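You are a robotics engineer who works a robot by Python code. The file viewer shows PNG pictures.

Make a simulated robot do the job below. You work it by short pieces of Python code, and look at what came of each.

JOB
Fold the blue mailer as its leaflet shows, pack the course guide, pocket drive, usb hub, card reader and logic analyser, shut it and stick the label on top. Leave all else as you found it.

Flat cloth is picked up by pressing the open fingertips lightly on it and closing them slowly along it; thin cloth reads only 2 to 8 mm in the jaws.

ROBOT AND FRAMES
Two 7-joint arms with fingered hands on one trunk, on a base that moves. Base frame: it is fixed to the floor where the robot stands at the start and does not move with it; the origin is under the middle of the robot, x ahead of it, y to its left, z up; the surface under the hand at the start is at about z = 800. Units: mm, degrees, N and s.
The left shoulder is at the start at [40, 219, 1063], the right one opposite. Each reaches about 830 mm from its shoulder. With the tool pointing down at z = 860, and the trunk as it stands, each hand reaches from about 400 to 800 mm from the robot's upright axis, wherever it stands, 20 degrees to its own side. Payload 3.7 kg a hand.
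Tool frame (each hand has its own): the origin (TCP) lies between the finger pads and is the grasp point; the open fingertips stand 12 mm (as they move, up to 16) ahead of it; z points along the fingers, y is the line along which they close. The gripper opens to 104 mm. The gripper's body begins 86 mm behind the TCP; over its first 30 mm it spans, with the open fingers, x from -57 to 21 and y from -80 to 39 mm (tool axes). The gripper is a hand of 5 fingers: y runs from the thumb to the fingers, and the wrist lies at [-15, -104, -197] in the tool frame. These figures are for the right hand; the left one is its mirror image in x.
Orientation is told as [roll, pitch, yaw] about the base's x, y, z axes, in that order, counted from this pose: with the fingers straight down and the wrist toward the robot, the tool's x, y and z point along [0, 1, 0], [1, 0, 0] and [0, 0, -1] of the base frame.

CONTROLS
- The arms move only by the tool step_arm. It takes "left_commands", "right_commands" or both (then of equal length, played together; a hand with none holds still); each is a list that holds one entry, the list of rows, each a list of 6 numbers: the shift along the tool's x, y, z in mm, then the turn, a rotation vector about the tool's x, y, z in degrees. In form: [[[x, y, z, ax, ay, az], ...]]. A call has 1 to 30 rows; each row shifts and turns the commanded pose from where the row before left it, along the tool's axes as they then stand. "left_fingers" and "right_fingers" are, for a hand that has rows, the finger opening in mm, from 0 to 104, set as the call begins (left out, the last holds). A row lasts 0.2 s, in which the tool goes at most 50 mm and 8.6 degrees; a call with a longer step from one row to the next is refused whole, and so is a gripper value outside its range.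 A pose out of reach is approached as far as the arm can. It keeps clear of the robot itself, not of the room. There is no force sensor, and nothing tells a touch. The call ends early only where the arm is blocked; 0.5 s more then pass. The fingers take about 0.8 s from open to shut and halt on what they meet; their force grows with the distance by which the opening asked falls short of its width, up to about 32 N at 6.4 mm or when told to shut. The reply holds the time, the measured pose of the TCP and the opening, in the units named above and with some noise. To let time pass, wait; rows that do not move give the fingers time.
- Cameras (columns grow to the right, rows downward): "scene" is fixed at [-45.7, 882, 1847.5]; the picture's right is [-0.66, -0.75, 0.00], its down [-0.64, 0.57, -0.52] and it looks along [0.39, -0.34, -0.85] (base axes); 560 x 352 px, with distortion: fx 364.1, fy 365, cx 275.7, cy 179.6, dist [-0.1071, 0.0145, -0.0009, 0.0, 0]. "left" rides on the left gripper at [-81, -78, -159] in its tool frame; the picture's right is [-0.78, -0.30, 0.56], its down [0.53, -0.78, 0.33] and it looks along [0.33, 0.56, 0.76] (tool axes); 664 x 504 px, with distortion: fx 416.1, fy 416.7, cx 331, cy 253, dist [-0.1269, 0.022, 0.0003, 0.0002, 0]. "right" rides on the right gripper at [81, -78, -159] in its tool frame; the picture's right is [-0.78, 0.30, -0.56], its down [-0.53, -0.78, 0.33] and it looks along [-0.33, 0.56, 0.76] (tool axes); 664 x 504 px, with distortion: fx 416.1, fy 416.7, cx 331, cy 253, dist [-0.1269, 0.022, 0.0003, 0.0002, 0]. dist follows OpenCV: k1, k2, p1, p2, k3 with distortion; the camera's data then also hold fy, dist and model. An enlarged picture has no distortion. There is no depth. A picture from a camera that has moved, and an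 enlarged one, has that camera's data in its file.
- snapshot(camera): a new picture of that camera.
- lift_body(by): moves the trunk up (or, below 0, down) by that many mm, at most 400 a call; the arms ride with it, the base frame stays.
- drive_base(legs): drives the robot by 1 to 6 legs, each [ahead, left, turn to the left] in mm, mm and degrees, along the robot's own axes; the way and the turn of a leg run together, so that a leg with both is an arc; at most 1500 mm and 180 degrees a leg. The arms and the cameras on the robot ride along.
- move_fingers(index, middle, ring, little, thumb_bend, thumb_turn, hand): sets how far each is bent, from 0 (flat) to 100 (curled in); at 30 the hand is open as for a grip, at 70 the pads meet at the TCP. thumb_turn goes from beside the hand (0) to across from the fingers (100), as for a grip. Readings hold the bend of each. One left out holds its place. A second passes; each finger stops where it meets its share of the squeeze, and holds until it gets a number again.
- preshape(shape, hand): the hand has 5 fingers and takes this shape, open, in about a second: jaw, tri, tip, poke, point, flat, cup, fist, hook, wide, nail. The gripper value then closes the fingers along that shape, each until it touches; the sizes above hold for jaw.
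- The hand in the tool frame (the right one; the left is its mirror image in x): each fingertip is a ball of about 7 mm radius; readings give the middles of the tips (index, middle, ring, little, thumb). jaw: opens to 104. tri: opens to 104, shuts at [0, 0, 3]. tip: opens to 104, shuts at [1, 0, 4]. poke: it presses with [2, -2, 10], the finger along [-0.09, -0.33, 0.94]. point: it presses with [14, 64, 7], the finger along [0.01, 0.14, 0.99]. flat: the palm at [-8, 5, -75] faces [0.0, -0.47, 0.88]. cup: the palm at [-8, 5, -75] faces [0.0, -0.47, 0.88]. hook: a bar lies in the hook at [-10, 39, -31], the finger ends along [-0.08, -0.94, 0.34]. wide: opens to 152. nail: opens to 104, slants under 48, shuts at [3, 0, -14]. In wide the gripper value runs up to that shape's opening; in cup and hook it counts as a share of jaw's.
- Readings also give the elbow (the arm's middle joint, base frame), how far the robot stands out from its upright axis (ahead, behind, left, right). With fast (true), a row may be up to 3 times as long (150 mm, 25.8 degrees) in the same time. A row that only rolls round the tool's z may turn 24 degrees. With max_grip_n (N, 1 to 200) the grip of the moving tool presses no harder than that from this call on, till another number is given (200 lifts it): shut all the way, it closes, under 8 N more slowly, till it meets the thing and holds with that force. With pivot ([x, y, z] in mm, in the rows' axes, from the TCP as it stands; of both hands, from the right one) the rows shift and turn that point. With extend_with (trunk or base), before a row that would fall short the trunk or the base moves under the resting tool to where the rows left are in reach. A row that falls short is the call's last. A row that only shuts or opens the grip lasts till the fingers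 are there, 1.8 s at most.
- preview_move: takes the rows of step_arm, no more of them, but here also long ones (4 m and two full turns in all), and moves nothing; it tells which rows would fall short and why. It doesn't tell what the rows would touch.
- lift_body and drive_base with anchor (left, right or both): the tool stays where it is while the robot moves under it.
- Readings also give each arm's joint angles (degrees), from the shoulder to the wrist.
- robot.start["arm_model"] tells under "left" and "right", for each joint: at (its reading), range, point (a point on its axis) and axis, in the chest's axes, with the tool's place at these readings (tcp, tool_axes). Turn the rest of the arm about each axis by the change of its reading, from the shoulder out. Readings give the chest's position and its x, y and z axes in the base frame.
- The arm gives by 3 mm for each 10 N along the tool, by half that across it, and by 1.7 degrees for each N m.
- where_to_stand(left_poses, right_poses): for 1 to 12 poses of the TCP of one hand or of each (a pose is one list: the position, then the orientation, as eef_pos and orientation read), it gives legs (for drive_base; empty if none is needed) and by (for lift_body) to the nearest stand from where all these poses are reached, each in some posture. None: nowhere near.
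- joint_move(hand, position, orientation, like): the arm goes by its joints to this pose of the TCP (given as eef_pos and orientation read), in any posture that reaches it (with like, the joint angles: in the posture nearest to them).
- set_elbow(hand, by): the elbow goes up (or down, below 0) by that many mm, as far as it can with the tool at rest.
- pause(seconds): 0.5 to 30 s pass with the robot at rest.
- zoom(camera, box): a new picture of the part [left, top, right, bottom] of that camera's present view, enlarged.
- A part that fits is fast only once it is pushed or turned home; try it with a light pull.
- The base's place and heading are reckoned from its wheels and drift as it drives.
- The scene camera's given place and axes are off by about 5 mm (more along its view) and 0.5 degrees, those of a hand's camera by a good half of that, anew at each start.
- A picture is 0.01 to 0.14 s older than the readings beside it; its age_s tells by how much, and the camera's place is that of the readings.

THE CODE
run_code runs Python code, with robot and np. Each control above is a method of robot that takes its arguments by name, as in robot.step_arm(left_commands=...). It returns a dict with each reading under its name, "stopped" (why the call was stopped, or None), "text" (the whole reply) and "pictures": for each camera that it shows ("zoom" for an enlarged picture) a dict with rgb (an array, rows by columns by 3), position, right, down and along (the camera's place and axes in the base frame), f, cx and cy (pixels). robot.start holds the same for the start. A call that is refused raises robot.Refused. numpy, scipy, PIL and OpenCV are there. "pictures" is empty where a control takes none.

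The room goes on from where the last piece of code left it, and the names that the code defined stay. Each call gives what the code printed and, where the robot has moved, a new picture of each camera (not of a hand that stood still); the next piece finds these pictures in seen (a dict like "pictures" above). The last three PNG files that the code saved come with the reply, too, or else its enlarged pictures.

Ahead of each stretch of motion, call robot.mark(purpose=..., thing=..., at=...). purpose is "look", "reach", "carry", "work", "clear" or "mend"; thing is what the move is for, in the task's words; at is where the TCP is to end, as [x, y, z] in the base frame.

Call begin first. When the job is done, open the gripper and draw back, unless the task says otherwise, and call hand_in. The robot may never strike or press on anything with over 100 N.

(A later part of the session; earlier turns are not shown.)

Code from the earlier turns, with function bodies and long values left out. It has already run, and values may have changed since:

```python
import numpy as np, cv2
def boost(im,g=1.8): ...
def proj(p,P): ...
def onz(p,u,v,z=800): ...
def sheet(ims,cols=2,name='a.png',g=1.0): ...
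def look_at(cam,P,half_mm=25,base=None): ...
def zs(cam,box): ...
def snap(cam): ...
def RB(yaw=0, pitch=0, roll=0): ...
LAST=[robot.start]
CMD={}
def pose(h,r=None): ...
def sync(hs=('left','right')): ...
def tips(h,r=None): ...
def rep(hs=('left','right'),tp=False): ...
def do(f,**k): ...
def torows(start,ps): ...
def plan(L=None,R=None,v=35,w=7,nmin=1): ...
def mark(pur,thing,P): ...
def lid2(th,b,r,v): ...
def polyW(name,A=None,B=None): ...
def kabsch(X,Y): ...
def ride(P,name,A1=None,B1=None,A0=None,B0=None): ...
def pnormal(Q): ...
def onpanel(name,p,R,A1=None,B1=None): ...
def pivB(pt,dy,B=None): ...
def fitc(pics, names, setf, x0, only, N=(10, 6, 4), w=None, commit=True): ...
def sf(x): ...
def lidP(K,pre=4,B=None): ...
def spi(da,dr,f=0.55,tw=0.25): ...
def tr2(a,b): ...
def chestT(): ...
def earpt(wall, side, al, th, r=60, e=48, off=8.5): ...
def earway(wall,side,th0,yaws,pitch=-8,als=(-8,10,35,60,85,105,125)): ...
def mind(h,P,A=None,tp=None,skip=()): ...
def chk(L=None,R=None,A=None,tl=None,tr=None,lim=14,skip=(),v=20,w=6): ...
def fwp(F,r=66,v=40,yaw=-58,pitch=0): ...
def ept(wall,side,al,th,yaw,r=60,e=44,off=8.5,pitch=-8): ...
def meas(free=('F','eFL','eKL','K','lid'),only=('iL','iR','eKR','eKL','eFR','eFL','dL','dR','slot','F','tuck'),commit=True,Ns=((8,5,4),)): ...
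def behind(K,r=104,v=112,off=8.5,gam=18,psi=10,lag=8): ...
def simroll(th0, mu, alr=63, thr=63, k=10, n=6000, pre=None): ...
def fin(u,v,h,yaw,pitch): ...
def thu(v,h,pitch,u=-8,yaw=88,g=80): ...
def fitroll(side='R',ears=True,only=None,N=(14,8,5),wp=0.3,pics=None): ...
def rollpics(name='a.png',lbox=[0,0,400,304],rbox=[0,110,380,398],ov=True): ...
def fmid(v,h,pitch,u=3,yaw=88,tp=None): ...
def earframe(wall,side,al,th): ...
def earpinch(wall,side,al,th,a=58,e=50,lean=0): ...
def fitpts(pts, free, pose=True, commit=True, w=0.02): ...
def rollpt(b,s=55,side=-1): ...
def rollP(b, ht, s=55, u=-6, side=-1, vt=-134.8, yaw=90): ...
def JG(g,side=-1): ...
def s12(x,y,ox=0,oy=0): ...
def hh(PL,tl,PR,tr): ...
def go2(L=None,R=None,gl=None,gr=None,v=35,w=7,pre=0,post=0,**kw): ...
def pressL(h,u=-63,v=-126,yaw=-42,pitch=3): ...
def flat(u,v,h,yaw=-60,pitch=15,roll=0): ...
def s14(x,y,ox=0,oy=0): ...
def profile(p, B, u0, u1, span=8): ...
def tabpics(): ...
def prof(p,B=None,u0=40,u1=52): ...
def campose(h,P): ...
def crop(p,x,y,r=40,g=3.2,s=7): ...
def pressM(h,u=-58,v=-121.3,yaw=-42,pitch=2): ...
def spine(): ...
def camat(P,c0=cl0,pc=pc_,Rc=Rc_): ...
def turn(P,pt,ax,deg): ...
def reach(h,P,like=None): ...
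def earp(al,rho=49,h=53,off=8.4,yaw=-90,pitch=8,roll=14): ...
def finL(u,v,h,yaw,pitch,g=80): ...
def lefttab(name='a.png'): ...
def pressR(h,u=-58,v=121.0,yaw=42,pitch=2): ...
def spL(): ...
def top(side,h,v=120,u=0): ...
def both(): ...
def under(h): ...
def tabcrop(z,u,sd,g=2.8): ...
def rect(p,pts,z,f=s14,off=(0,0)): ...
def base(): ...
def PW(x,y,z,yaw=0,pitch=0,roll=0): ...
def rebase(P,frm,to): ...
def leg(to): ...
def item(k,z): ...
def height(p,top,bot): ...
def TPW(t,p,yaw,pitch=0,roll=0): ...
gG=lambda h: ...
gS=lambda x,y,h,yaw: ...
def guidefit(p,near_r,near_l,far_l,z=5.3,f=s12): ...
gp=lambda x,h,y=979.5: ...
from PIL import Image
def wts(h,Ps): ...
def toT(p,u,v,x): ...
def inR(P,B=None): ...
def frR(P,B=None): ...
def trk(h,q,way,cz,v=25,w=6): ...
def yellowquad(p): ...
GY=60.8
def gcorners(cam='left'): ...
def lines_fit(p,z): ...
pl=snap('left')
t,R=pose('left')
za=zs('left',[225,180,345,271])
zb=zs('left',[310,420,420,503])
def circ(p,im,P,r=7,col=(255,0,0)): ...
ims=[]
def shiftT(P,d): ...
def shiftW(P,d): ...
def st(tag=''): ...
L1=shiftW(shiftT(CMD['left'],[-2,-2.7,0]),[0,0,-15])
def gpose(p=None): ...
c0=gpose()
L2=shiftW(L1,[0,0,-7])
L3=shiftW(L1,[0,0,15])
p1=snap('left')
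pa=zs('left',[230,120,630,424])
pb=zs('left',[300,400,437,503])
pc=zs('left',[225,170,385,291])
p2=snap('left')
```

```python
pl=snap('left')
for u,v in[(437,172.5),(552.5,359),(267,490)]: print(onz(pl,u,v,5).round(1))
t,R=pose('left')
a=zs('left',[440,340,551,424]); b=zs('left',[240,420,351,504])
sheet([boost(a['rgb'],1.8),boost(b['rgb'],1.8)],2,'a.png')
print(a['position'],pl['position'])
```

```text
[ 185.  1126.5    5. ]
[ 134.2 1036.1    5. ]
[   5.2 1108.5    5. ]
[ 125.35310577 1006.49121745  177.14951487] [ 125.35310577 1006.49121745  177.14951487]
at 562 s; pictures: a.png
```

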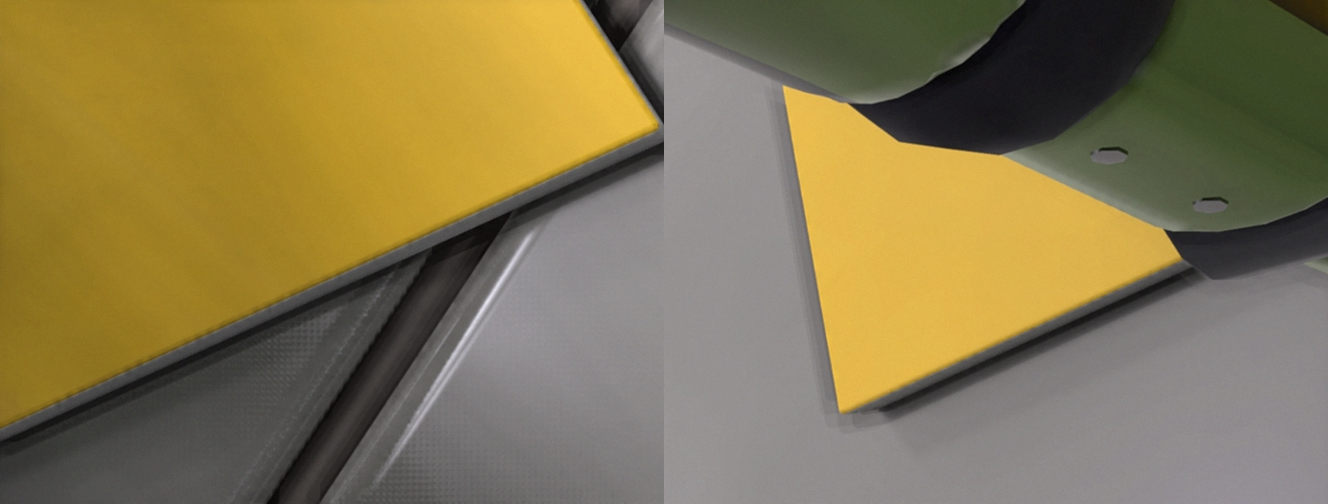

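```python
X=onz(b,841-664,412.5,5)
print([(dz,proj(b,X-[0,0,dz])[0].round(1)+[664,0]) for dz in(0,3,4,5,6,7)])
X=onz(a,657,127,5); print([(dz,proj(a,X-[0,0,dz])[0].round(1)) for dz in(0,3,4,5,6,7)])
im=cv2.resize(boost(b['rgb'],1.8)[370:440,160:270],None,fx=8,fy=8,interpolation=cv2.INTER_CUBIC); Image.fromarray(im).save('a.png')
```

```text
[(0, array([841. , 412.5])), (3, array([863.7, 409.1])), (4, array([871.1, 408. ])), (5, array([878.5, 406.9])), (6, array([885.8, 405.8])), (7, array([893.1, 404.7]))]
[(0, array([657., 127.])), (3, array([663.4, 133.4])), (4, array([665.4, 135.5])), (5, array([667.5, 137.6])), (6, array([669.5, 139.6])), (7, array([671.6, 141.7]))]
at 562 s; pictures: a.png
```

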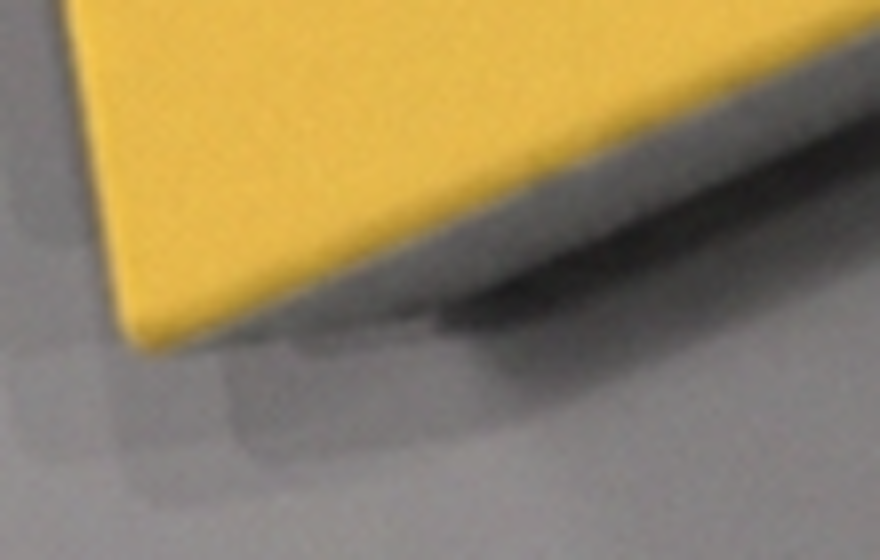

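```python
def gz(p=None):
    # height of the guide's top at its three visible corners, from a rigid fit to the yellow outline
    p=p or snap('left'); c=yellowquad(p).astype(float)
    cs=[c[np.argmax(c@np.array(d))] for d in[(0.1,-1),(1,0.1)]]
    return np.array([onz(p,u,v,5) for u,v in cs]).round(1)[:,:2].tolist()
L1=shiftT(L1,[3,-1,0])
mark('mend','course guide',L1)
go2(L=[shiftW(L1,[0,0,10]),shiftW(L1,[0,0,6]),shiftW(L1,[0,0,-1])],gl=113,v=4,pre=1,max_grip_n=12); st('down')
r=do(robot.move_fingers,hand='left',index=60,thumb_bend=60,middle=15,ring=15,little=15); st('closed'); print(r['left_bend'],gz())
r=do(robot.pause,seconds=0.6); st('closed2'); print(r['left_bend'],gz())
pa=zs('left',[230,120,630,424]); pb=zs('left',[300,400,437,503]); pc=zs('left',[225,170,385,291])
sheet([boost(pa['rgb'],1.4),boost(pb['rgb'],1.6),boost(pc['rgb'],1.6)],2,'a.png')
```

```text
down t 564.4 tcp [  93.5 1118.     6.8] err [ 3.2  1.2 -1.1] ori [0.1, -1.4, 60.9] gap 110.0 
    tipz [ 7.6  7.8 11.6 28.8  5.5] tipsT [[-6.9, 62.2, 0.7], [11.4, 64.5, 0.6], [27.2, 64.3, -3.2], [42.6, 58.8, -20.5], [0.4, -64.7, -0.3]]
closed t 565.8 tcp [  91.4 1116.8    7.4] err [ 1.1  0.  -0.5] ori [0.0, -0.1, 60.7] gap 108.2 
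    tipz [ 6.1 11.6 16.7 28.7  6.7] tipsT [[-7.6, 62.8, 1.4], [11.1, 82.9, -4.1], [29.9, 80.2, -9.2], [45.9, 60.0, -21.2], [0.1, -59.9, 0.6]]
[26.0, 16.0, 15.0, 25.0, 5.0, 98.0] [[183.6, 1123.9], [132.5, 1033.3]]
closed2 t 566.4 tcp [  91.8 1117.     7.4] err [ 1.5  0.2 -0.5] ori [0.0, 0.0, 60.7] gap 110.9 
    tipz [ 8.  11.5 16.6 28.8  6.8] tipsT [[-7.0, 66.1, -0.6], [11.1, 82.9, -4.1], [29.9, 80.2, -9.2], [46.1, 61.3, -21.4], [0.1, -59.9, 0.6]]
[25.0, 16.0, 15.0, 24.0, 7.0, 98.0] [[183.4, 1123.8], [132.4, 1033.4]]
at 566 s; pictures: scene, left, a.png
```

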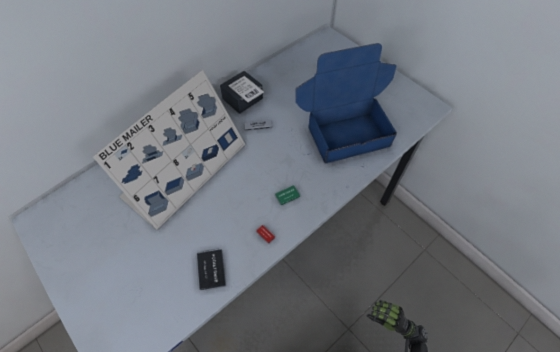

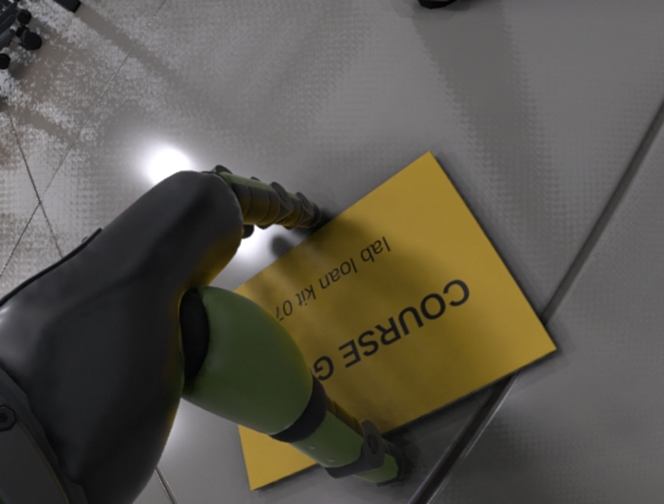

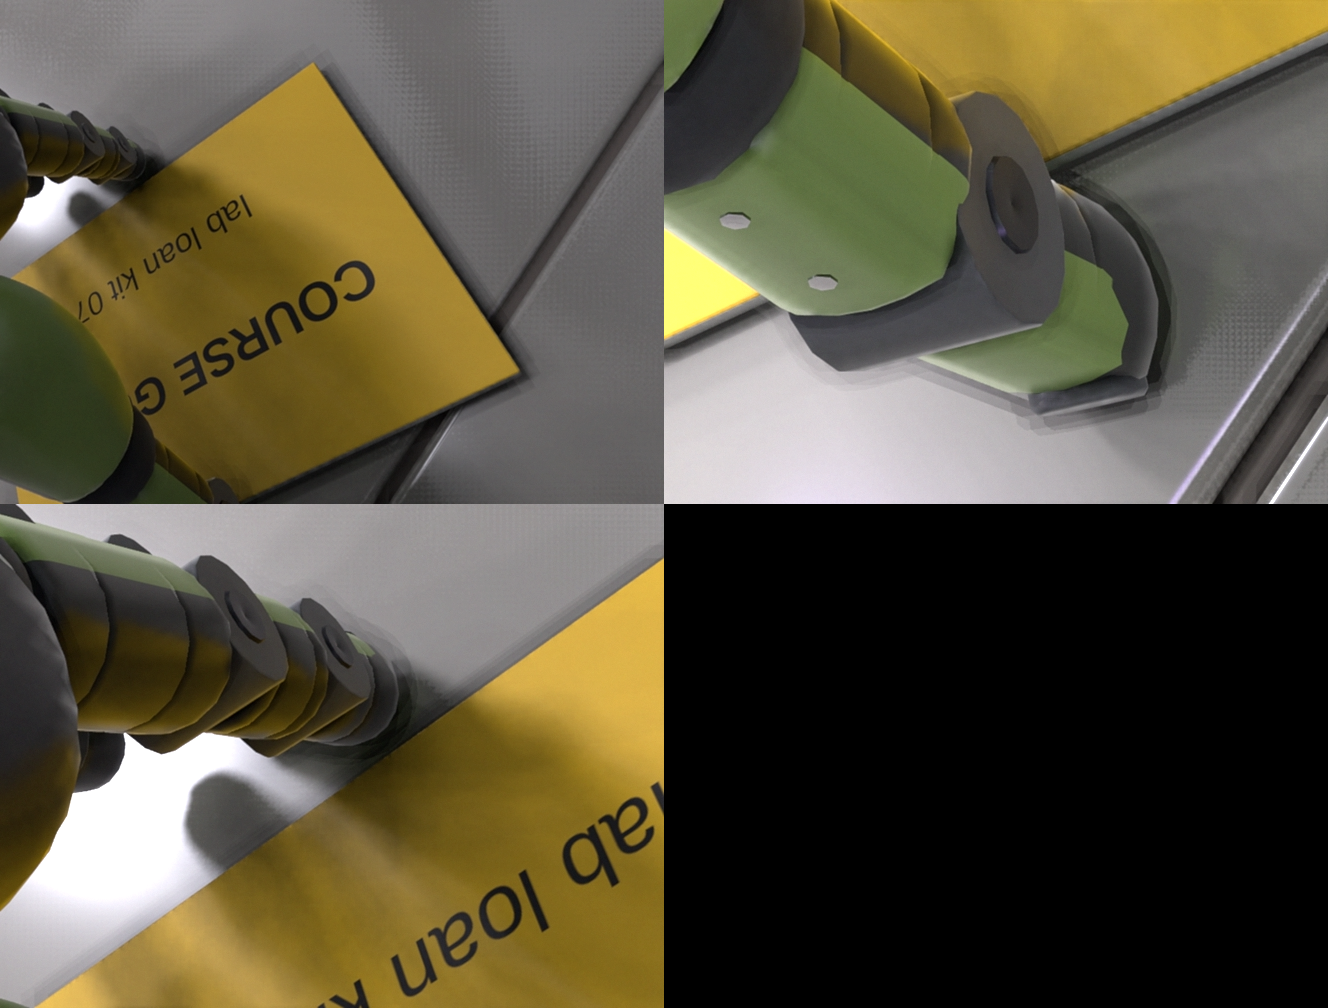

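```python
L2=shiftW(shiftT(CMD['left'],[0,2,0]),[0,0,2.5])
go2(L=[L2],v=4); st('raised'); print(LAST[0]['left_bend'])
r=do(robot.move_fingers,hand='left',index=60,thumb_bend=60); st('closed'); print(r['left_bend'],gz())
r=do(robot.pause,seconds=0.8); st('closed2'); print(r['left_bend'],gz())
def views():
    pa=zs('left',[230,120,630,424]); pb=zs('left',[300,400,437,503]); pc=zs('left',[225,170,385,291])
    return [boost(pa['rgb'],1.4),boost(pb['rgb'],1.6),boost(pc['rgb'],1.6)]
sheet(views(),2,'a.png')
```

```text
raised t 566.9 tcp [  91.4 1118.9    9.9] err [ 0.1  0.4 -0.6] ori [0.0, -0.4, 60.8] gap 108.7 
    tipz [11.  14.6 19.7 31.5  7.9] tipsT [[-7.0, 66.1, -0.6], [11.1, 82.9, -4.1], [29.9, 80.2, -9.2], [46.3, 59.7, -21.2], [-0.8, -56.7, 1.6]]
[25.0, 16.0, 15.0, 25.0, 9.0, 98.0]
closed t 568.2 tcp [  93.6 1116.8   10.1] err [ 2.3 -1.7 -0.4] ori [0.0, -0.6, 60.8] gap 100.2 
    tipz [ 8.3 13.9 20.1 32.5  7. ] tipsT [[-7.3, 61.3, 2.4], [10.7, 84.6, -2.9], [29.9, 80.2, -9.2], [45.7, 60.4, -21.8], [0.9, -53.8, 2.5]]
[28.0, 15.0, 15.0, 23.0, 11.0, 99.0] [[187.6, 1129.0], [136.9, 1038.0]]
closed2 t 569.0 tcp [  93.9 1117.3   10.2] err [ 2.6 -1.2 -0.3] ori [-0.2, -0.7, 60.9] gap 99.7 
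    tipz [ 8.6 14.1 20.3 32.3  7. ] tipsT [[-7.3, 61.3, 2.4], [10.7, 84.6, -2.9], [29.9, 80.2, -9.2], [45.1, 60.3, -21.5], [0.9, -53.8, 2.5]]
[28.0, 15.0, 15.0, 26.0, 5.0, 99.0] [[187.7, 1128.3], [136.5, 1037.8]]
at 569 s; pictures: scene, left, a.png
```

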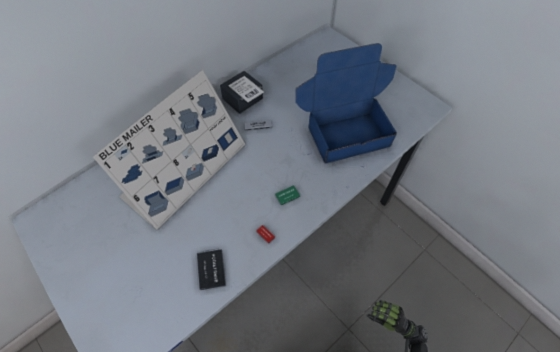

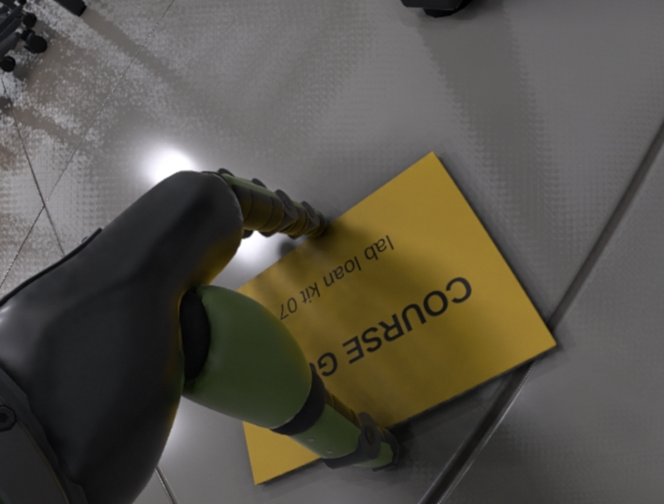

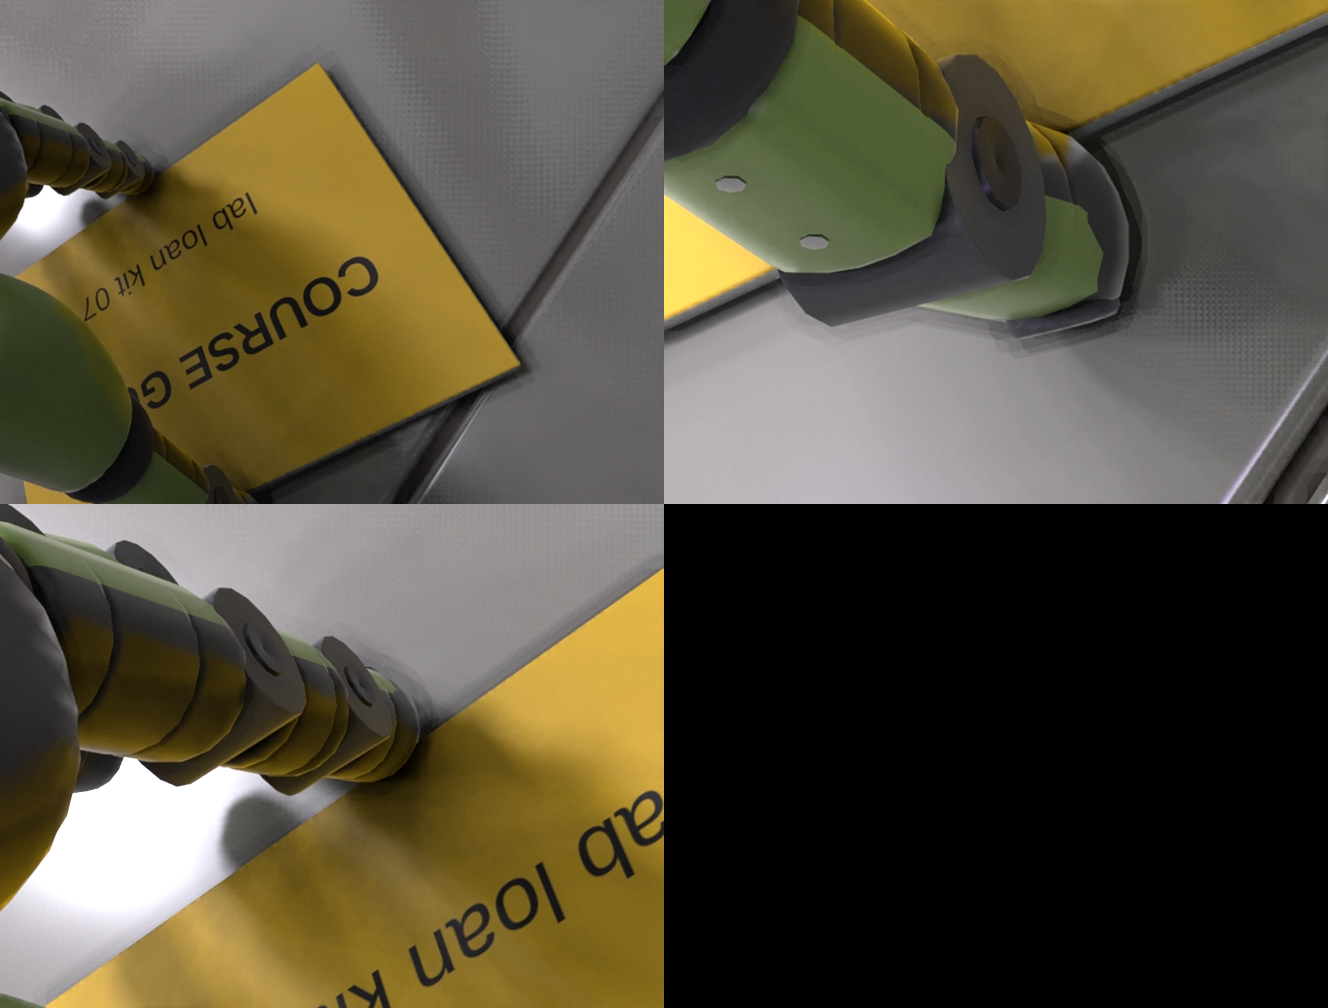

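```python
def gT(p=None):
    p=p or snap('left'); c=yellowquad(p).astype(float)
    return [c[np.argmax(c@np.array(d))].tolist() for d in[(0.1,-1),(1,0.1)]]
th=CMD['left'][0]+CMD['left'][1]@np.array([0,-54,3])
R2=RB(GY,-0.6); L3=(th-R2@np.array([0,-54,3]),R2)
go2(L=[L3],v=4); st('tipped'); print(gT(),gz())
go2(L=[shiftW(L3,[0,0,8])],v=4); st('lift8'); print(gT(),gz())
sheet(views(),2,'a.png'); print(gT())
```

```text
tipped t 569.8 tcp [  93.3 1119.6    8.7] err [ 2.   1.  -0.3] ori [0.0, 0.5, 60.9] gap 100.6 
    tipz [ 5.8 10.9 17.2 30.2  6.7] tipsT [[-7.3, 61.3, 2.4], [10.7, 84.6, -2.9], [29.9, 80.2, -9.2], [46.3, 61.9, -22.0], [0.9, -53.8, 2.5]]
[[431.0, 150.0], [555.0, 346.0]] [[188.3, 1129.3], [136.9, 1039.0]]
lift8 t 570.6 tcp [  92.3 1120.2   15.6] err [ 1.   1.6 -1.4] ori [-0.1, 0.7, 60.9] gap 88.2 
    tipz [10.  17.4 23.8 36.9 11.6] tipsT [[-7.3, 56.3, 4.9], [10.7, 84.6, -2.9], [29.9, 80.2, -9.2], [46.2, 60.6, -22.1], [1.3, -46.0, 4.6]]
[[434.0, 151.0], [550.0, 340.0]] [[188.9, 1131.3], [136.6, 1041.9]]
[[434.0, 151.0], [550.0, 340.0]]
at 571 s; pictures: scene, left, a.png
```

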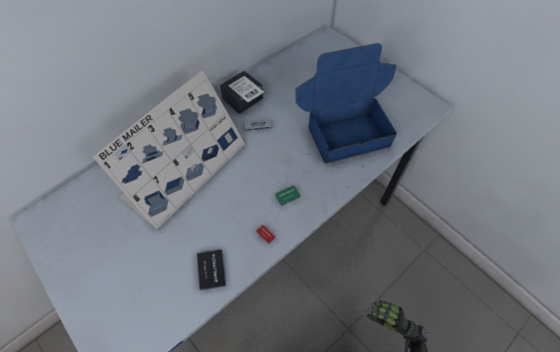

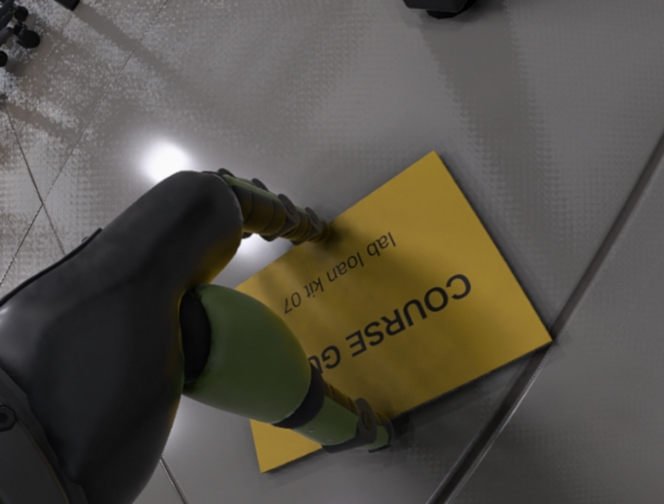

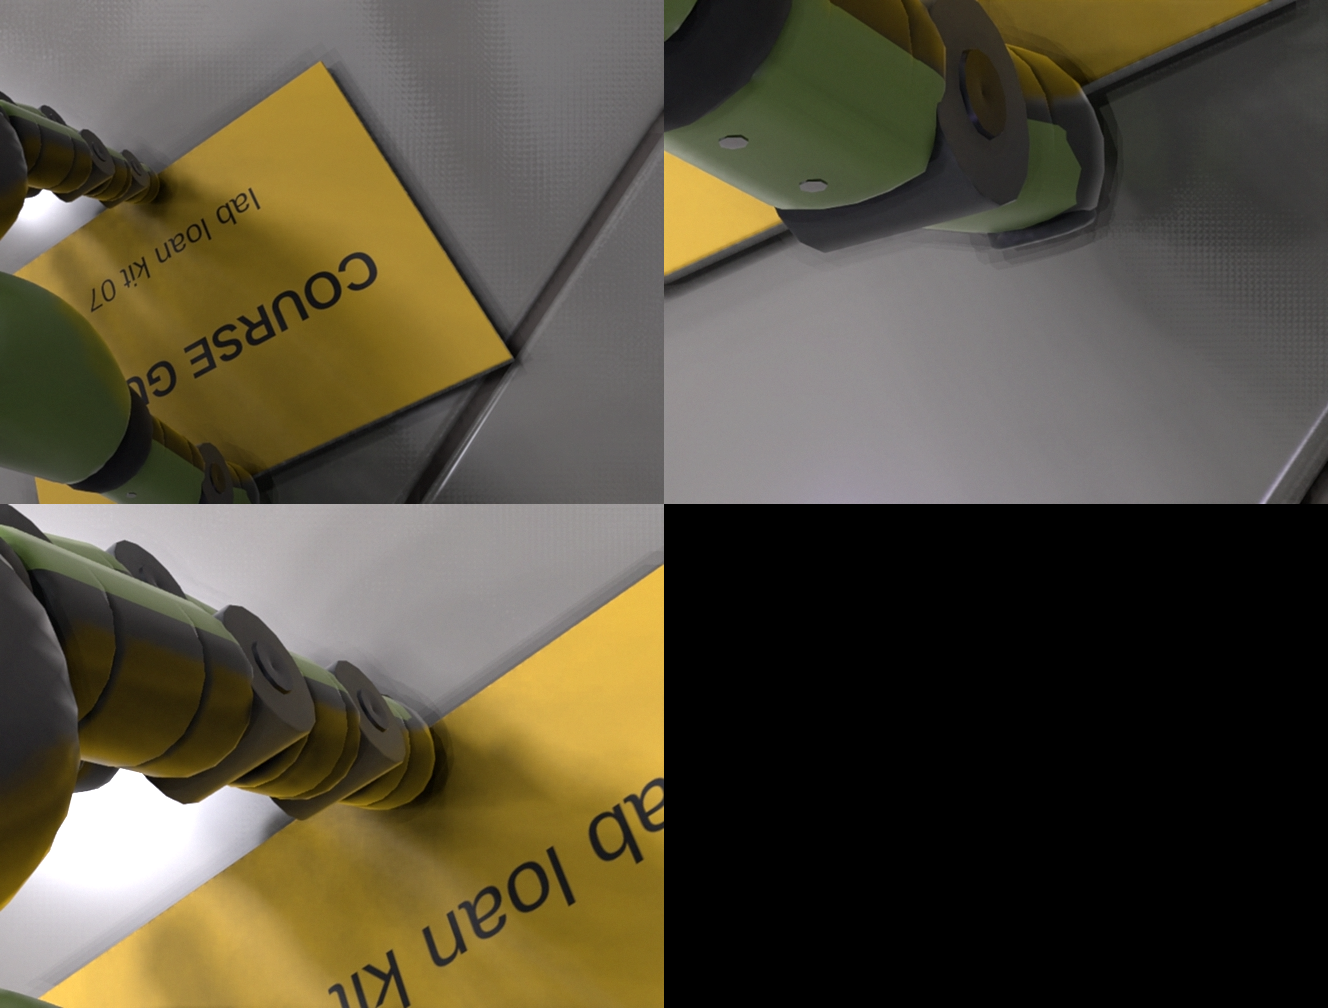

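```python
NAIL=np.array([-14,70,5.4])
A_=PW(97-22,1124+12,10,61); B_=PW(221,1238,10,0); C_=TPW(NAIL,[165,1188,2],0,4); D_=TPW(NAIL,[270,1188,104],0,4); E_=PW(270,1240,80,0)
for nm,Ps in dict(A=[A_],B=[B_],C=[C_],DE=[D_,E_],AB=[A_,B_],BCDE=[B_,C_,D_,E_],CDE=[C_,D_,E_],ALL=[A_,B_,C_,D_,E_]).items(): print(nm,wts('left',Ps))
zl=zs('left',[380,0,500,91]); zr=snap('right')
Image.fromarray(boost(zl['rgb'],2.5)).save('a.png')
```

```text
A legs: [] by: 0.0
B legs: [[-75.0, 225.0, 0.0]] by: 0.0
C legs: [[0.0, 150.0, 0.0], [0.0, 0.0, 30.0]] by: 0.0
DE legs: [[-75.0, 225.0, 0.0]] by: 0.0
AB legs: None by: None
BCDE legs: None by: None
CDE legs: [[0.0, 150.0, 0.0], [0.0, 0.0, 30.0]] by: 0.0
ALL legs: None by: None
at 571 s; pictures: scene, a.png
```

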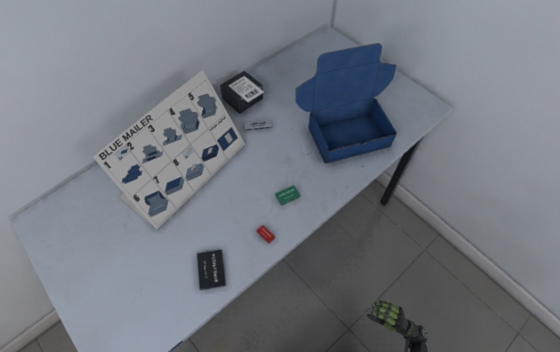

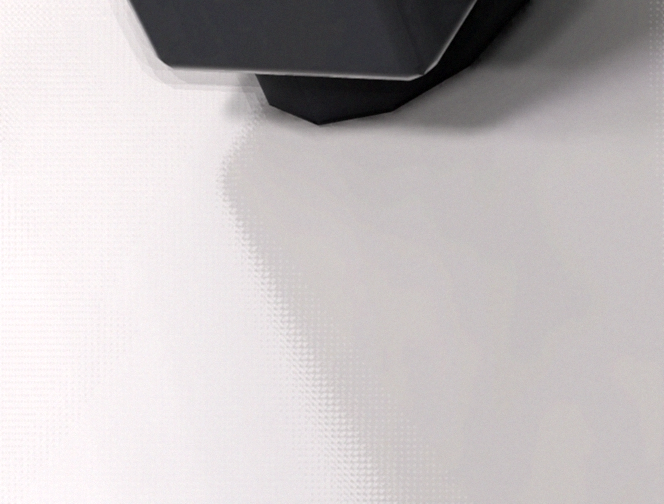

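```python
F=np.array([onz(zl,u,v,0) for u,v in[(269,105),(320,126),(393,113),(470,68),(528,3)]]); print(F.round(1))
A=np.c_[2*F[:,:2],np.ones(5)]; s=np.linalg.lstsq(A,(F[:,:2]**2).sum(1),rcond=None)[0]; print('centre',s[:2],'r',np.sqrt(s[2]+s[0]**2+s[1]**2))
for z in(0,5,10,15,20,25): print(z,onz(zl,422,79,z).round(1),onz(zl,165,66,z).round(1))
```

```text
[[ 273.  1191.4    0. ]
 [ 270.5 1182.1    0. ]
 [ 272.7 1173.1    0. ]
 [ 279.  1166.6    0. ]
 [ 287.6 1164.4    0. ]]
centre [ 288.02016495 1181.99477613] r 17.675951303262064
0 [ 277.4 1172.1    0. ] [ 277.9 1211.6    0. ]
5 [ 272.9 1167.5    5. ] [ 273.5 1205.8    5. ]
10 [ 268.5 1162.8   10. ] [ 269.  1200.1   10. ]
15 [ 264.1 1158.2   15. ] [ 264.6 1194.3   15. ]
20 [ 259.6 1153.6   20. ] [ 260.2 1188.5   20. ]
25 [ 255.2 1149.    25. ] [ 255.7 1182.7   25. ]
at 571 s; pictures: none, as the robot has not moved
```

```python
print(LAST[0]['left_shape'])
def pv(way,v=60,w=12):
    ps=plan(L=way,v=v,w=w); n=len(ps['left'])
    if n>30: ps=plan(L=way,v=v*n/29,w=w*n/29)
    r=robot.preview_move(left_commands=[torows(CMD['left'],ps['left'])]); return r['text'].split('\nleft fingertips')[0][:330]
B_=PW(216,1237,10,0); C_=TPW(NAIL,[158,1184,2],0,0); D_=TPW(NAIL,[266,1184,104],0,0); E_=PW(266,1234,80,0)
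for S in [((-145,945),-24.4),((-110,925),-15),((-125,925),-20),((-163,935),-24.4),((-75,905),-5)]:
    S=(np.array([*S[0],0.]),S[1])
    way=[rebase(P,S,base()) for P in [PW(150,1150,10,35),B_,shiftW(B_,[0,0,30]),shiftW(C_,[0,0,20]),C_,D_,E_]]
    print(S,pv(way))
print(pv([PW(150,1150,10,35)]),pv([PW(140,1170,10,45)]))
```

```text
fingers
(array([-145.,  945.,    0.]), -24.4) left hand would fall short: row 3, 4, 5, 6, 7, 11 (row 3: the arm would meet the robot's body; short by 51.0 mm and 12.0 degrees; another posture of the arm reaches the last pose; with extend_with the robot looks for a place from which the rows are in reach)
(array([-110.,  925.,    0.]), -15) left hand would fall short: row 3, 4, 5, 6, 7, 8 (row 3: the arm would meet the robot's body; short by 47.0 mm and 12.0 degrees; another posture of the arm reaches the last pose; with extend_with the robot looks for a place from which the rows are in reach)
(array([-125.,  925.,    0.]), -20) left hand would fall short: row 3, 4, 5, 6, 7 (row 3: the arm would meet the robot's body; short by 47.0 mm and 12.0 degrees; another posture of the arm reaches the last pose; with extend_with the robot looks for a place from which the rows are in reach)
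(array([-163.,  935.,    0.]), -24.4) left hand would fall short: row 3, 4, 5, 6 (row 3: the arm would meet the robot's body; short by 30.0 mm and 7.0 degrees; another posture of the arm reaches the last pose; with extend_with the robot looks for a place from which the rows are in reach)
(array([-75., 905.,   0.]), -5) left hand would fall short: row 3, 4, 5, 6, 7, 8, 9, 10, 11, 12, 13, 14, 15, 16, 17 (row 3: the arm would meet the robot's body; short by 41.0 mm and 11.0 degrees; another posture of the arm reaches the last pose; with extend_with the robot looks for a place from which the rows are in reach)
every row is in reach every row is in reach
at 571 s; pictures: scene
```

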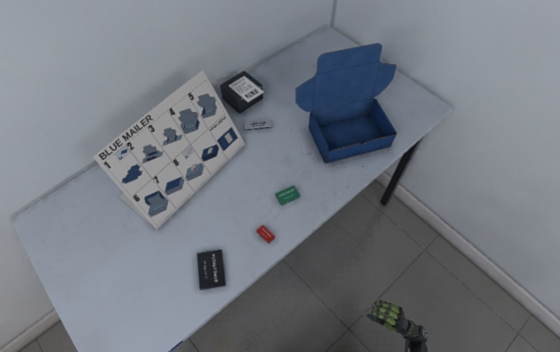

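```python
M_=PW(140,1170,10,45); B_=PW(175,1203,10,0); C0=TPW(NAIL,[112,1203,2],0,0); C_=TPW(NAIL,[166,1184,2],0,0); D_=TPW(NAIL,[266,1184,104],0,0); E_=PW(266,1231,80,0)
for S in [((-215,925),-42),((-225,925),-42),((-220,915),-38),((-235,935),-44)]:
    S=(np.array([*S[0],0.]),S[1])
    way=[rebase(P,S,base()) for P in [M_,B_,shiftW(B_,[0,0,30]),shiftW(C0,[0,0,20]),C0,C_,D_,E_]]
    print(S,pv(way,v=25,w=8))
```

```text
(array([-215.,  925.,    0.]), -42) every row is in reach
(array([-225.,  925.,    0.]), -42) every row is in reach
(array([-220.,  915.,    0.]), -38) every row is in reach
(array([-235.,  935.,    0.]), -44) every row is in reach
at 571 s; pictures: scene
```

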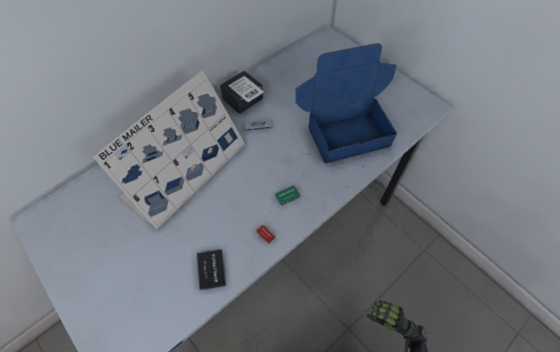

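```python
S1=(np.array([-220,927,0.]),-42.)
Lg=PW(98,1124,10.3,59.7,0.7)
mark('mend','course guide',Lg)
do(robot.preshape,shape='wide',hand='left')
go2(L=[shiftW(Lg,[0,0,3]),Lg],gl=115,v=4,pre=2,max_grip_n=11); st('around')
go2(L=[Lg],gl=97,post=3); st('closed'); print(gT())
M_=PW(140,1170,10.5,45,0.7)
mark('mend','course guide',M_)
go2(L=[M_],v=12,w=4); st('slid'); print(gT(),gz())
```

```text
around t 574.0 tcp [ 100.5 1125.1    8.7] err [ 2.5  1.1 -1.6] ori [0.0, -0.7, 59.7] gap 113.7 
    tipz [ 9.4  8.8 12.6 30.   8.4] tipsT [[-6.0, 64.0, 0.1], [10.9, 65.3, 0.7], [26.6, 65.5, -3.1], [41.7, 58.5, -20.6], [-0.3, -65.5, -0.5]]
closed t 575.5 tcp [ 100.5 1125.2   10.1] err [ 2.5  1.2 -0.2] ori [0.0, -1.2, 59.6] gap 102.6 
    tipz [ 8.   6.7 11.7 28.3  7. ] tipsT [[-5.8, 57.3, 3.3], [11.2, 58.0, 4.6], [28.2, 52.8, -0.5], [42.0, 51.6, -17.1], [-0.3, -58.4, 1.9]]
[[429.0, 163.0], [551.0, 361.0]]
slid t 577.1 tcp [ 140.6 1170.1   10.3] err [ 0.6  0.1 -0.2] ori [0.3, -1.2, 45.4] gap 101.3 
    tipz [ 7.4  7.5 11.8 28.7  7.4] tipsT [[-6.1, 55.6, 4.0], [10.7, 56.1, 4.0], [26.8, 52.7, -0.3], [42.0, 51.6, -17.1], [0.2, -58.2, 1.7]]
[[429.0, 164.0], [553.0, 361.0]] [[228.3, 1155.7], [155.0, 1081.1]]
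at 577 s; pictures: scene, left
```

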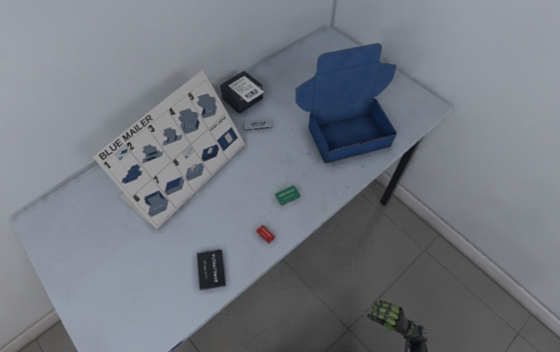

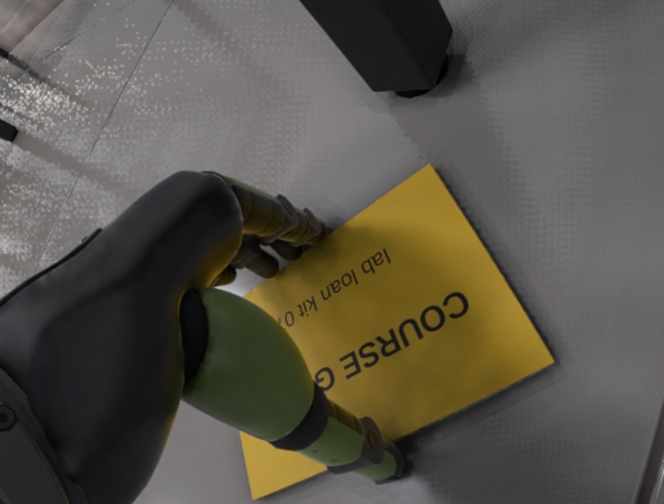

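```python
lg=leg(S1); print(lg)
keep=CMD['left']
mark('mend','course guide',PW(175,1203,10))
r=do(robot.drive_base,legs=[lg],anchor='left'); print(r['stopped'],base()); sync(('right',)); st('anchored'); print(gT(),gz())
rep()
```

```text
[-16.09754083700331, 101.35265759333801, 12.399999999999999]
None (array([-217.2,  937. ,    0. ]), -41.8)
anchored t 580.1 tcp [ 141.7 1170.7    9. ] err [ 1.7  0.7 -1.5] ori [0.0, -1.0, 45.3] gap 98.5 
    tipz [ 7.2  6.7 10.3 27.   5.5] tipsT [[-6.1, 56.9, 2.8], [10.8, 58.5, 3.3], [27.2, 52.0, -0.4], [42.0, 51.6, -17.1], [1.1, -57.7, 2.5]]
[[427.0, 163.0], [549.0, 360.0]] [[230.7, 1156.9], [157.0, 1082.5]]
t 580.1 stopped None chest [-218.4, 935.9, 764.0]
left B [-664.7  825.9 -792.7] err [ 1.2  1.4 -1.5] 0.4 gap 98.5 q [-15  24 -35  51 -26 -51 147] elbow [  -7 1199  475]
right B [-485.9  283.5 -287.5] err [0. 0. 0.] 0.0 gap 58.8 q [  14   13  -14   71  146  -80 -108] elbow [-310  631  471]
at 580 s; pictures: scene, right
```

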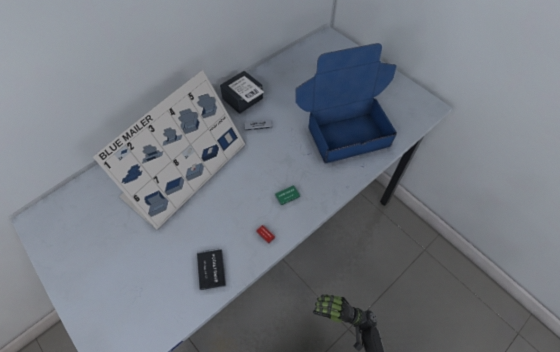

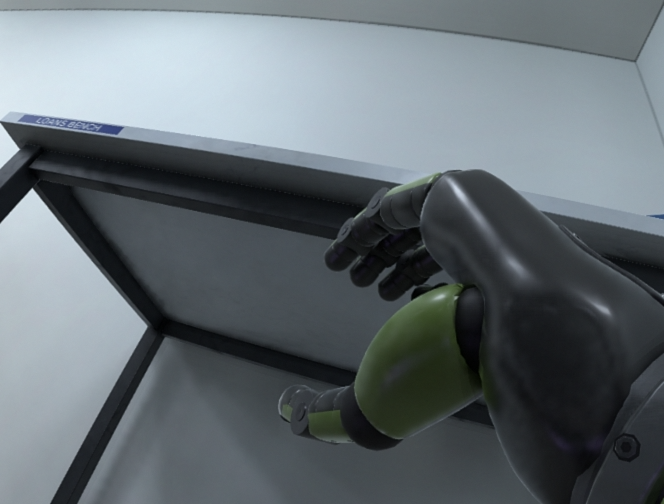

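```python
def legfit(tag='a.png'):
    p0=snap('left'); uv=proj(p0,[270,1180,5])[0]; l=int(np.clip(uv[0]-66,0,664-132)); t=int(np.clip(uv[1]-55,0,504-100))
    z=zs('left',[l,t,l+132,t+100]); im=boost(z['rgb'],2.2).copy()
    for X in [[268.5,1162.6,10],[268.9,1200.5,10],[306.5,1162.6,10],[268.5,1162.6,40],[268.9,1200.5,40]]+[[288+17.7*np.cos(a),1182+17.7*np.sin(a),0] for a in np.radians(np.arange(120,300,30))]:
        cv2.circle(im,tuple(proj(z,X)[0].round().astype(int).tolist()),3,(255,0,0),-1)
    return z,im
zl,im0=legfit()
B_=PW(175,1203,11,0,0.7)
print(pv([B_],v=12,w=5))
go2(L=[B_],v=12,w=5); st('slid'); print(gT(),gz())
zl,im1=legfit(); sheet([im0,im1],2,'a.png')
```

```text
every row is in reach
slid t 582.4 tcp [ 177.5 1204.4   11.6] err [2.5 1.4 0.6] ori [0.1, -0.9, 0.6] gap 98.3 
    tipz [ 8.3  8.9 12.9 29.6  8.2] tipsT [[-6.2, 56.2, 4.2], [11.2, 58.1, 3.6], [27.2, 52.0, -0.4], [42.0, 51.6, -17.1], [0.0, -56.6, 2.5]]
[[424.0, 163.0], [550.0, 349.0]] [[233.2, 1134.5], [128.8, 1130.0]]
at 582 s; pictures: scene, left, a.png
```

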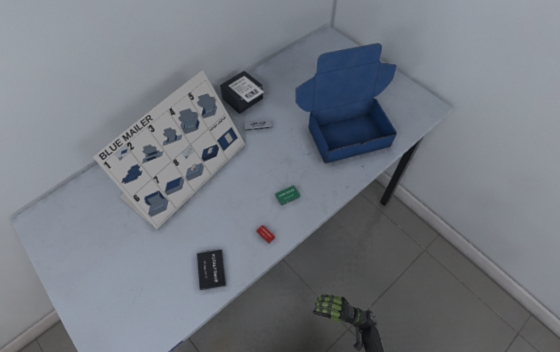

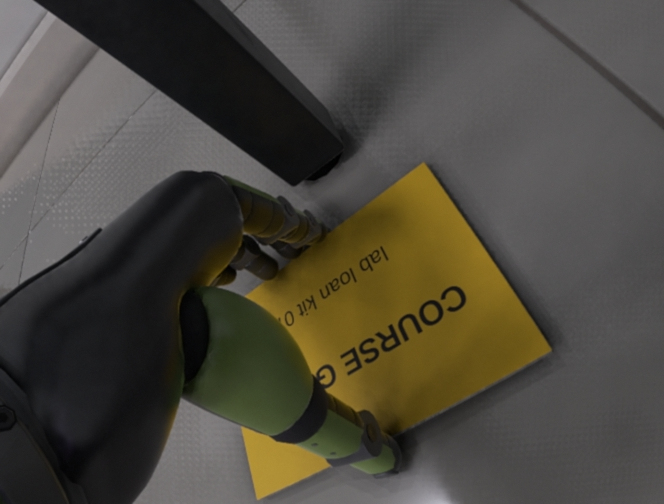

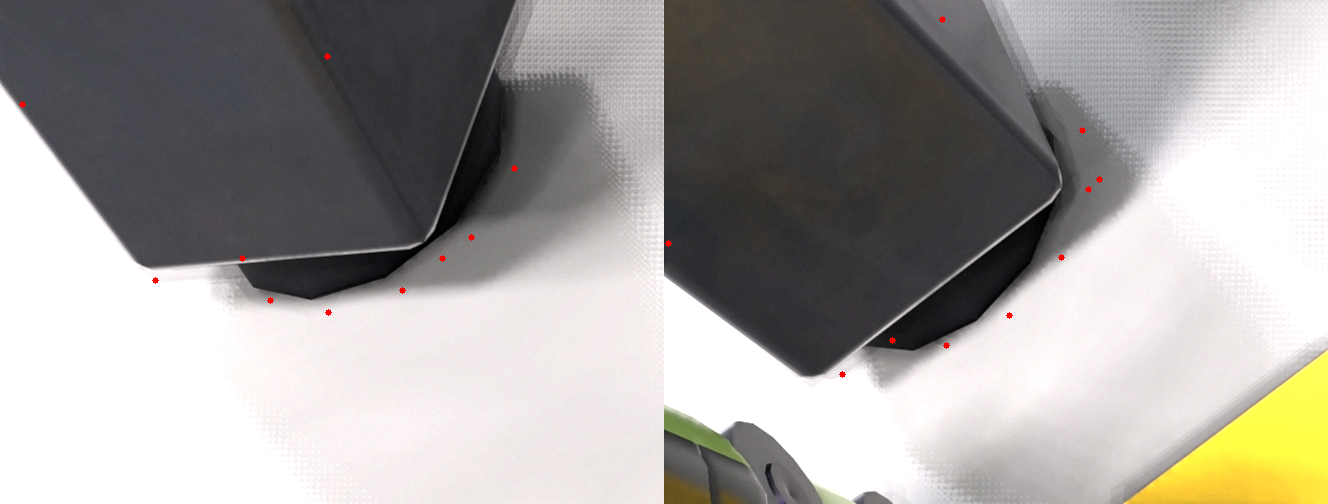

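```python
print(onz(zl,1060-664,190,10).round(1),onz(zl,812-664,378,10).round(1))
Ch=TPW(NAIL,[112,1205,24],0,0)
mark('mend','course guide',Ch)
go2(L=[shiftW(B_,[0,0,16]),shiftW(B_,[-30,2,24]),Ch],gl=114,v=25,pre=2,max_grip_n=24)
do(robot.preshape,shape='point',hand='left'); st('point'); print(LAST[0]['left_bend'])
pl=snap('left'); X=tips('left')[0]; z=look_at('left',X,18); im=boost(z['rgb'],2).copy(); circ(z,im,X); Image.fromarray(im).save('a.png'); print(gz(pl))
```

```text
[ 271.  1167.1   10. ] [ 271.5 1204.4   10. ]
point t 586.8 tcp [  43.1 1219.9   28.4] err [ 1.1  0.9 -1. ] ori [0.2, -0.5, 0.4] gap 0.0 
    tipz [30.8 81.7 85.2 88.9 56.1] tipsT [[-14.0, 67.2, -1.9], [10.2, -7.7, -53.3], [25.2, -11.2, -56.8], [38.2, -10.9, -60.5], [-18.2, 33.5, -27.5]]
[26.0, 97.0, 96.0, 96.0, 99.0, 62.0]
[[233.4, 1133.4], [130.2, 1129.2]]
at 587 s; pictures: scene, left, a.png
```

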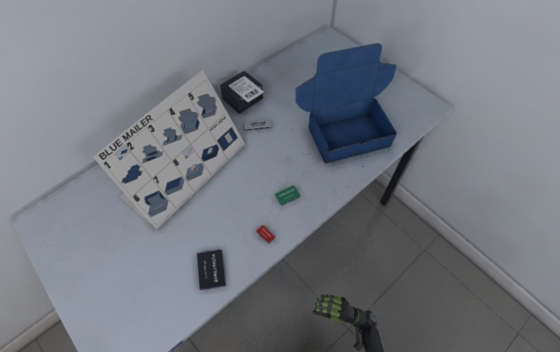

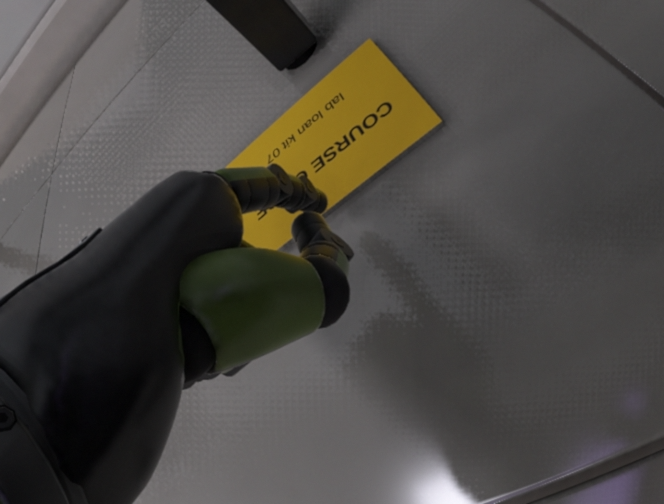

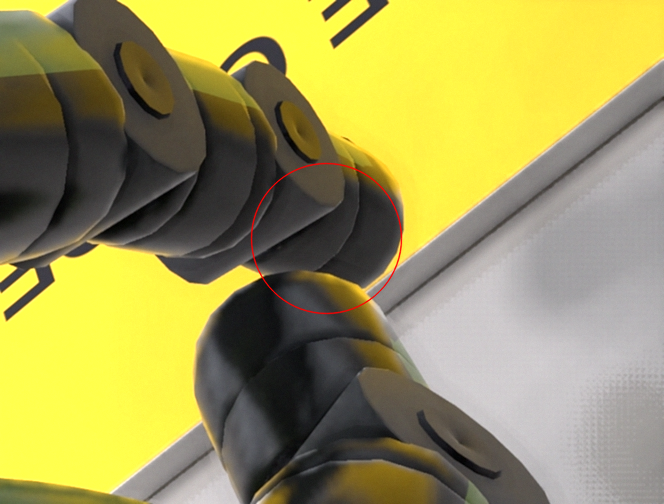

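```python
pL,RL=pose('left')
print('PIP',toT(z,145,80,-22.5),'DIP',toT(z,298,131,-21.5),'ball',toT(z,328,212,-14))
zz=look_at('left',pL+RL@np.array([-14,55,-30]),45); Image.fromarray(boost(zz['rgb'],2)).save('a.png')
r=robot.snapshot(camera='left'); print(r['text'][:900])
```

```text
PIP [-22.5  53.5 -42.3] DIP [-21.5  65.7 -16.4] ball [-14.   72.2   0.7]
taken
at 587 s; pictures: a.png
```

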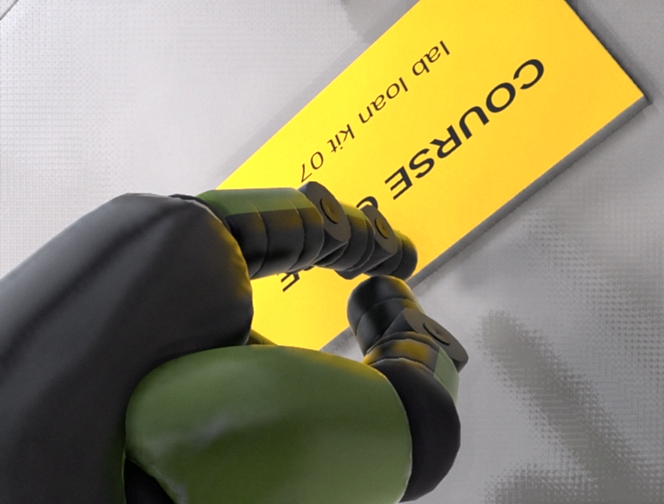

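```python
BC=np.array([-14,67.2,-1.9]); PT=-7
def NB(x,y,h,pt=None): return TPW(BC,[x,y,h],0,PT if pt is None else pt)   # ball centre of the index at x,y,h
def sb(tag=''):
    p,R=pose('left'); print(tag,'t',LAST[0]['time_s'],'err',(p-CMD['left'][0]).round(1),'ball',tips('left')[0].round(1),'ballT',LAST[0]['left_fingertips'][0],'nominal',(p+R@BC).round(1))
mark('mend','course guide',NB(156,1205,8))
print(pv([NB(108,1205,12),NB(110,1205,8.3),NB(156,1205,8.3)],v=10))
go2(L=[NB(108,1205,13),NB(110,1205,8.3)],v=8); sb('down')
X=tips('left')[0]; z=look_at('left',X,18); im=boost(z['rgb'],2).copy(); circ(z,im,X); Image.fromarray(im).save('a.png'); print(gz())
```

```text
every row is in reach
down t 587.7 err [ 1.1  0.4 -0.3] ball [ 106.8 1206.8    6.7] ballT [-13.1, 62.9, 0.0] nominal [ 111.3 1206.     8.1]
[[231.1, 1133.5], [130.3, 1130.6]]
at 588 s; pictures: scene, left, a.png
```

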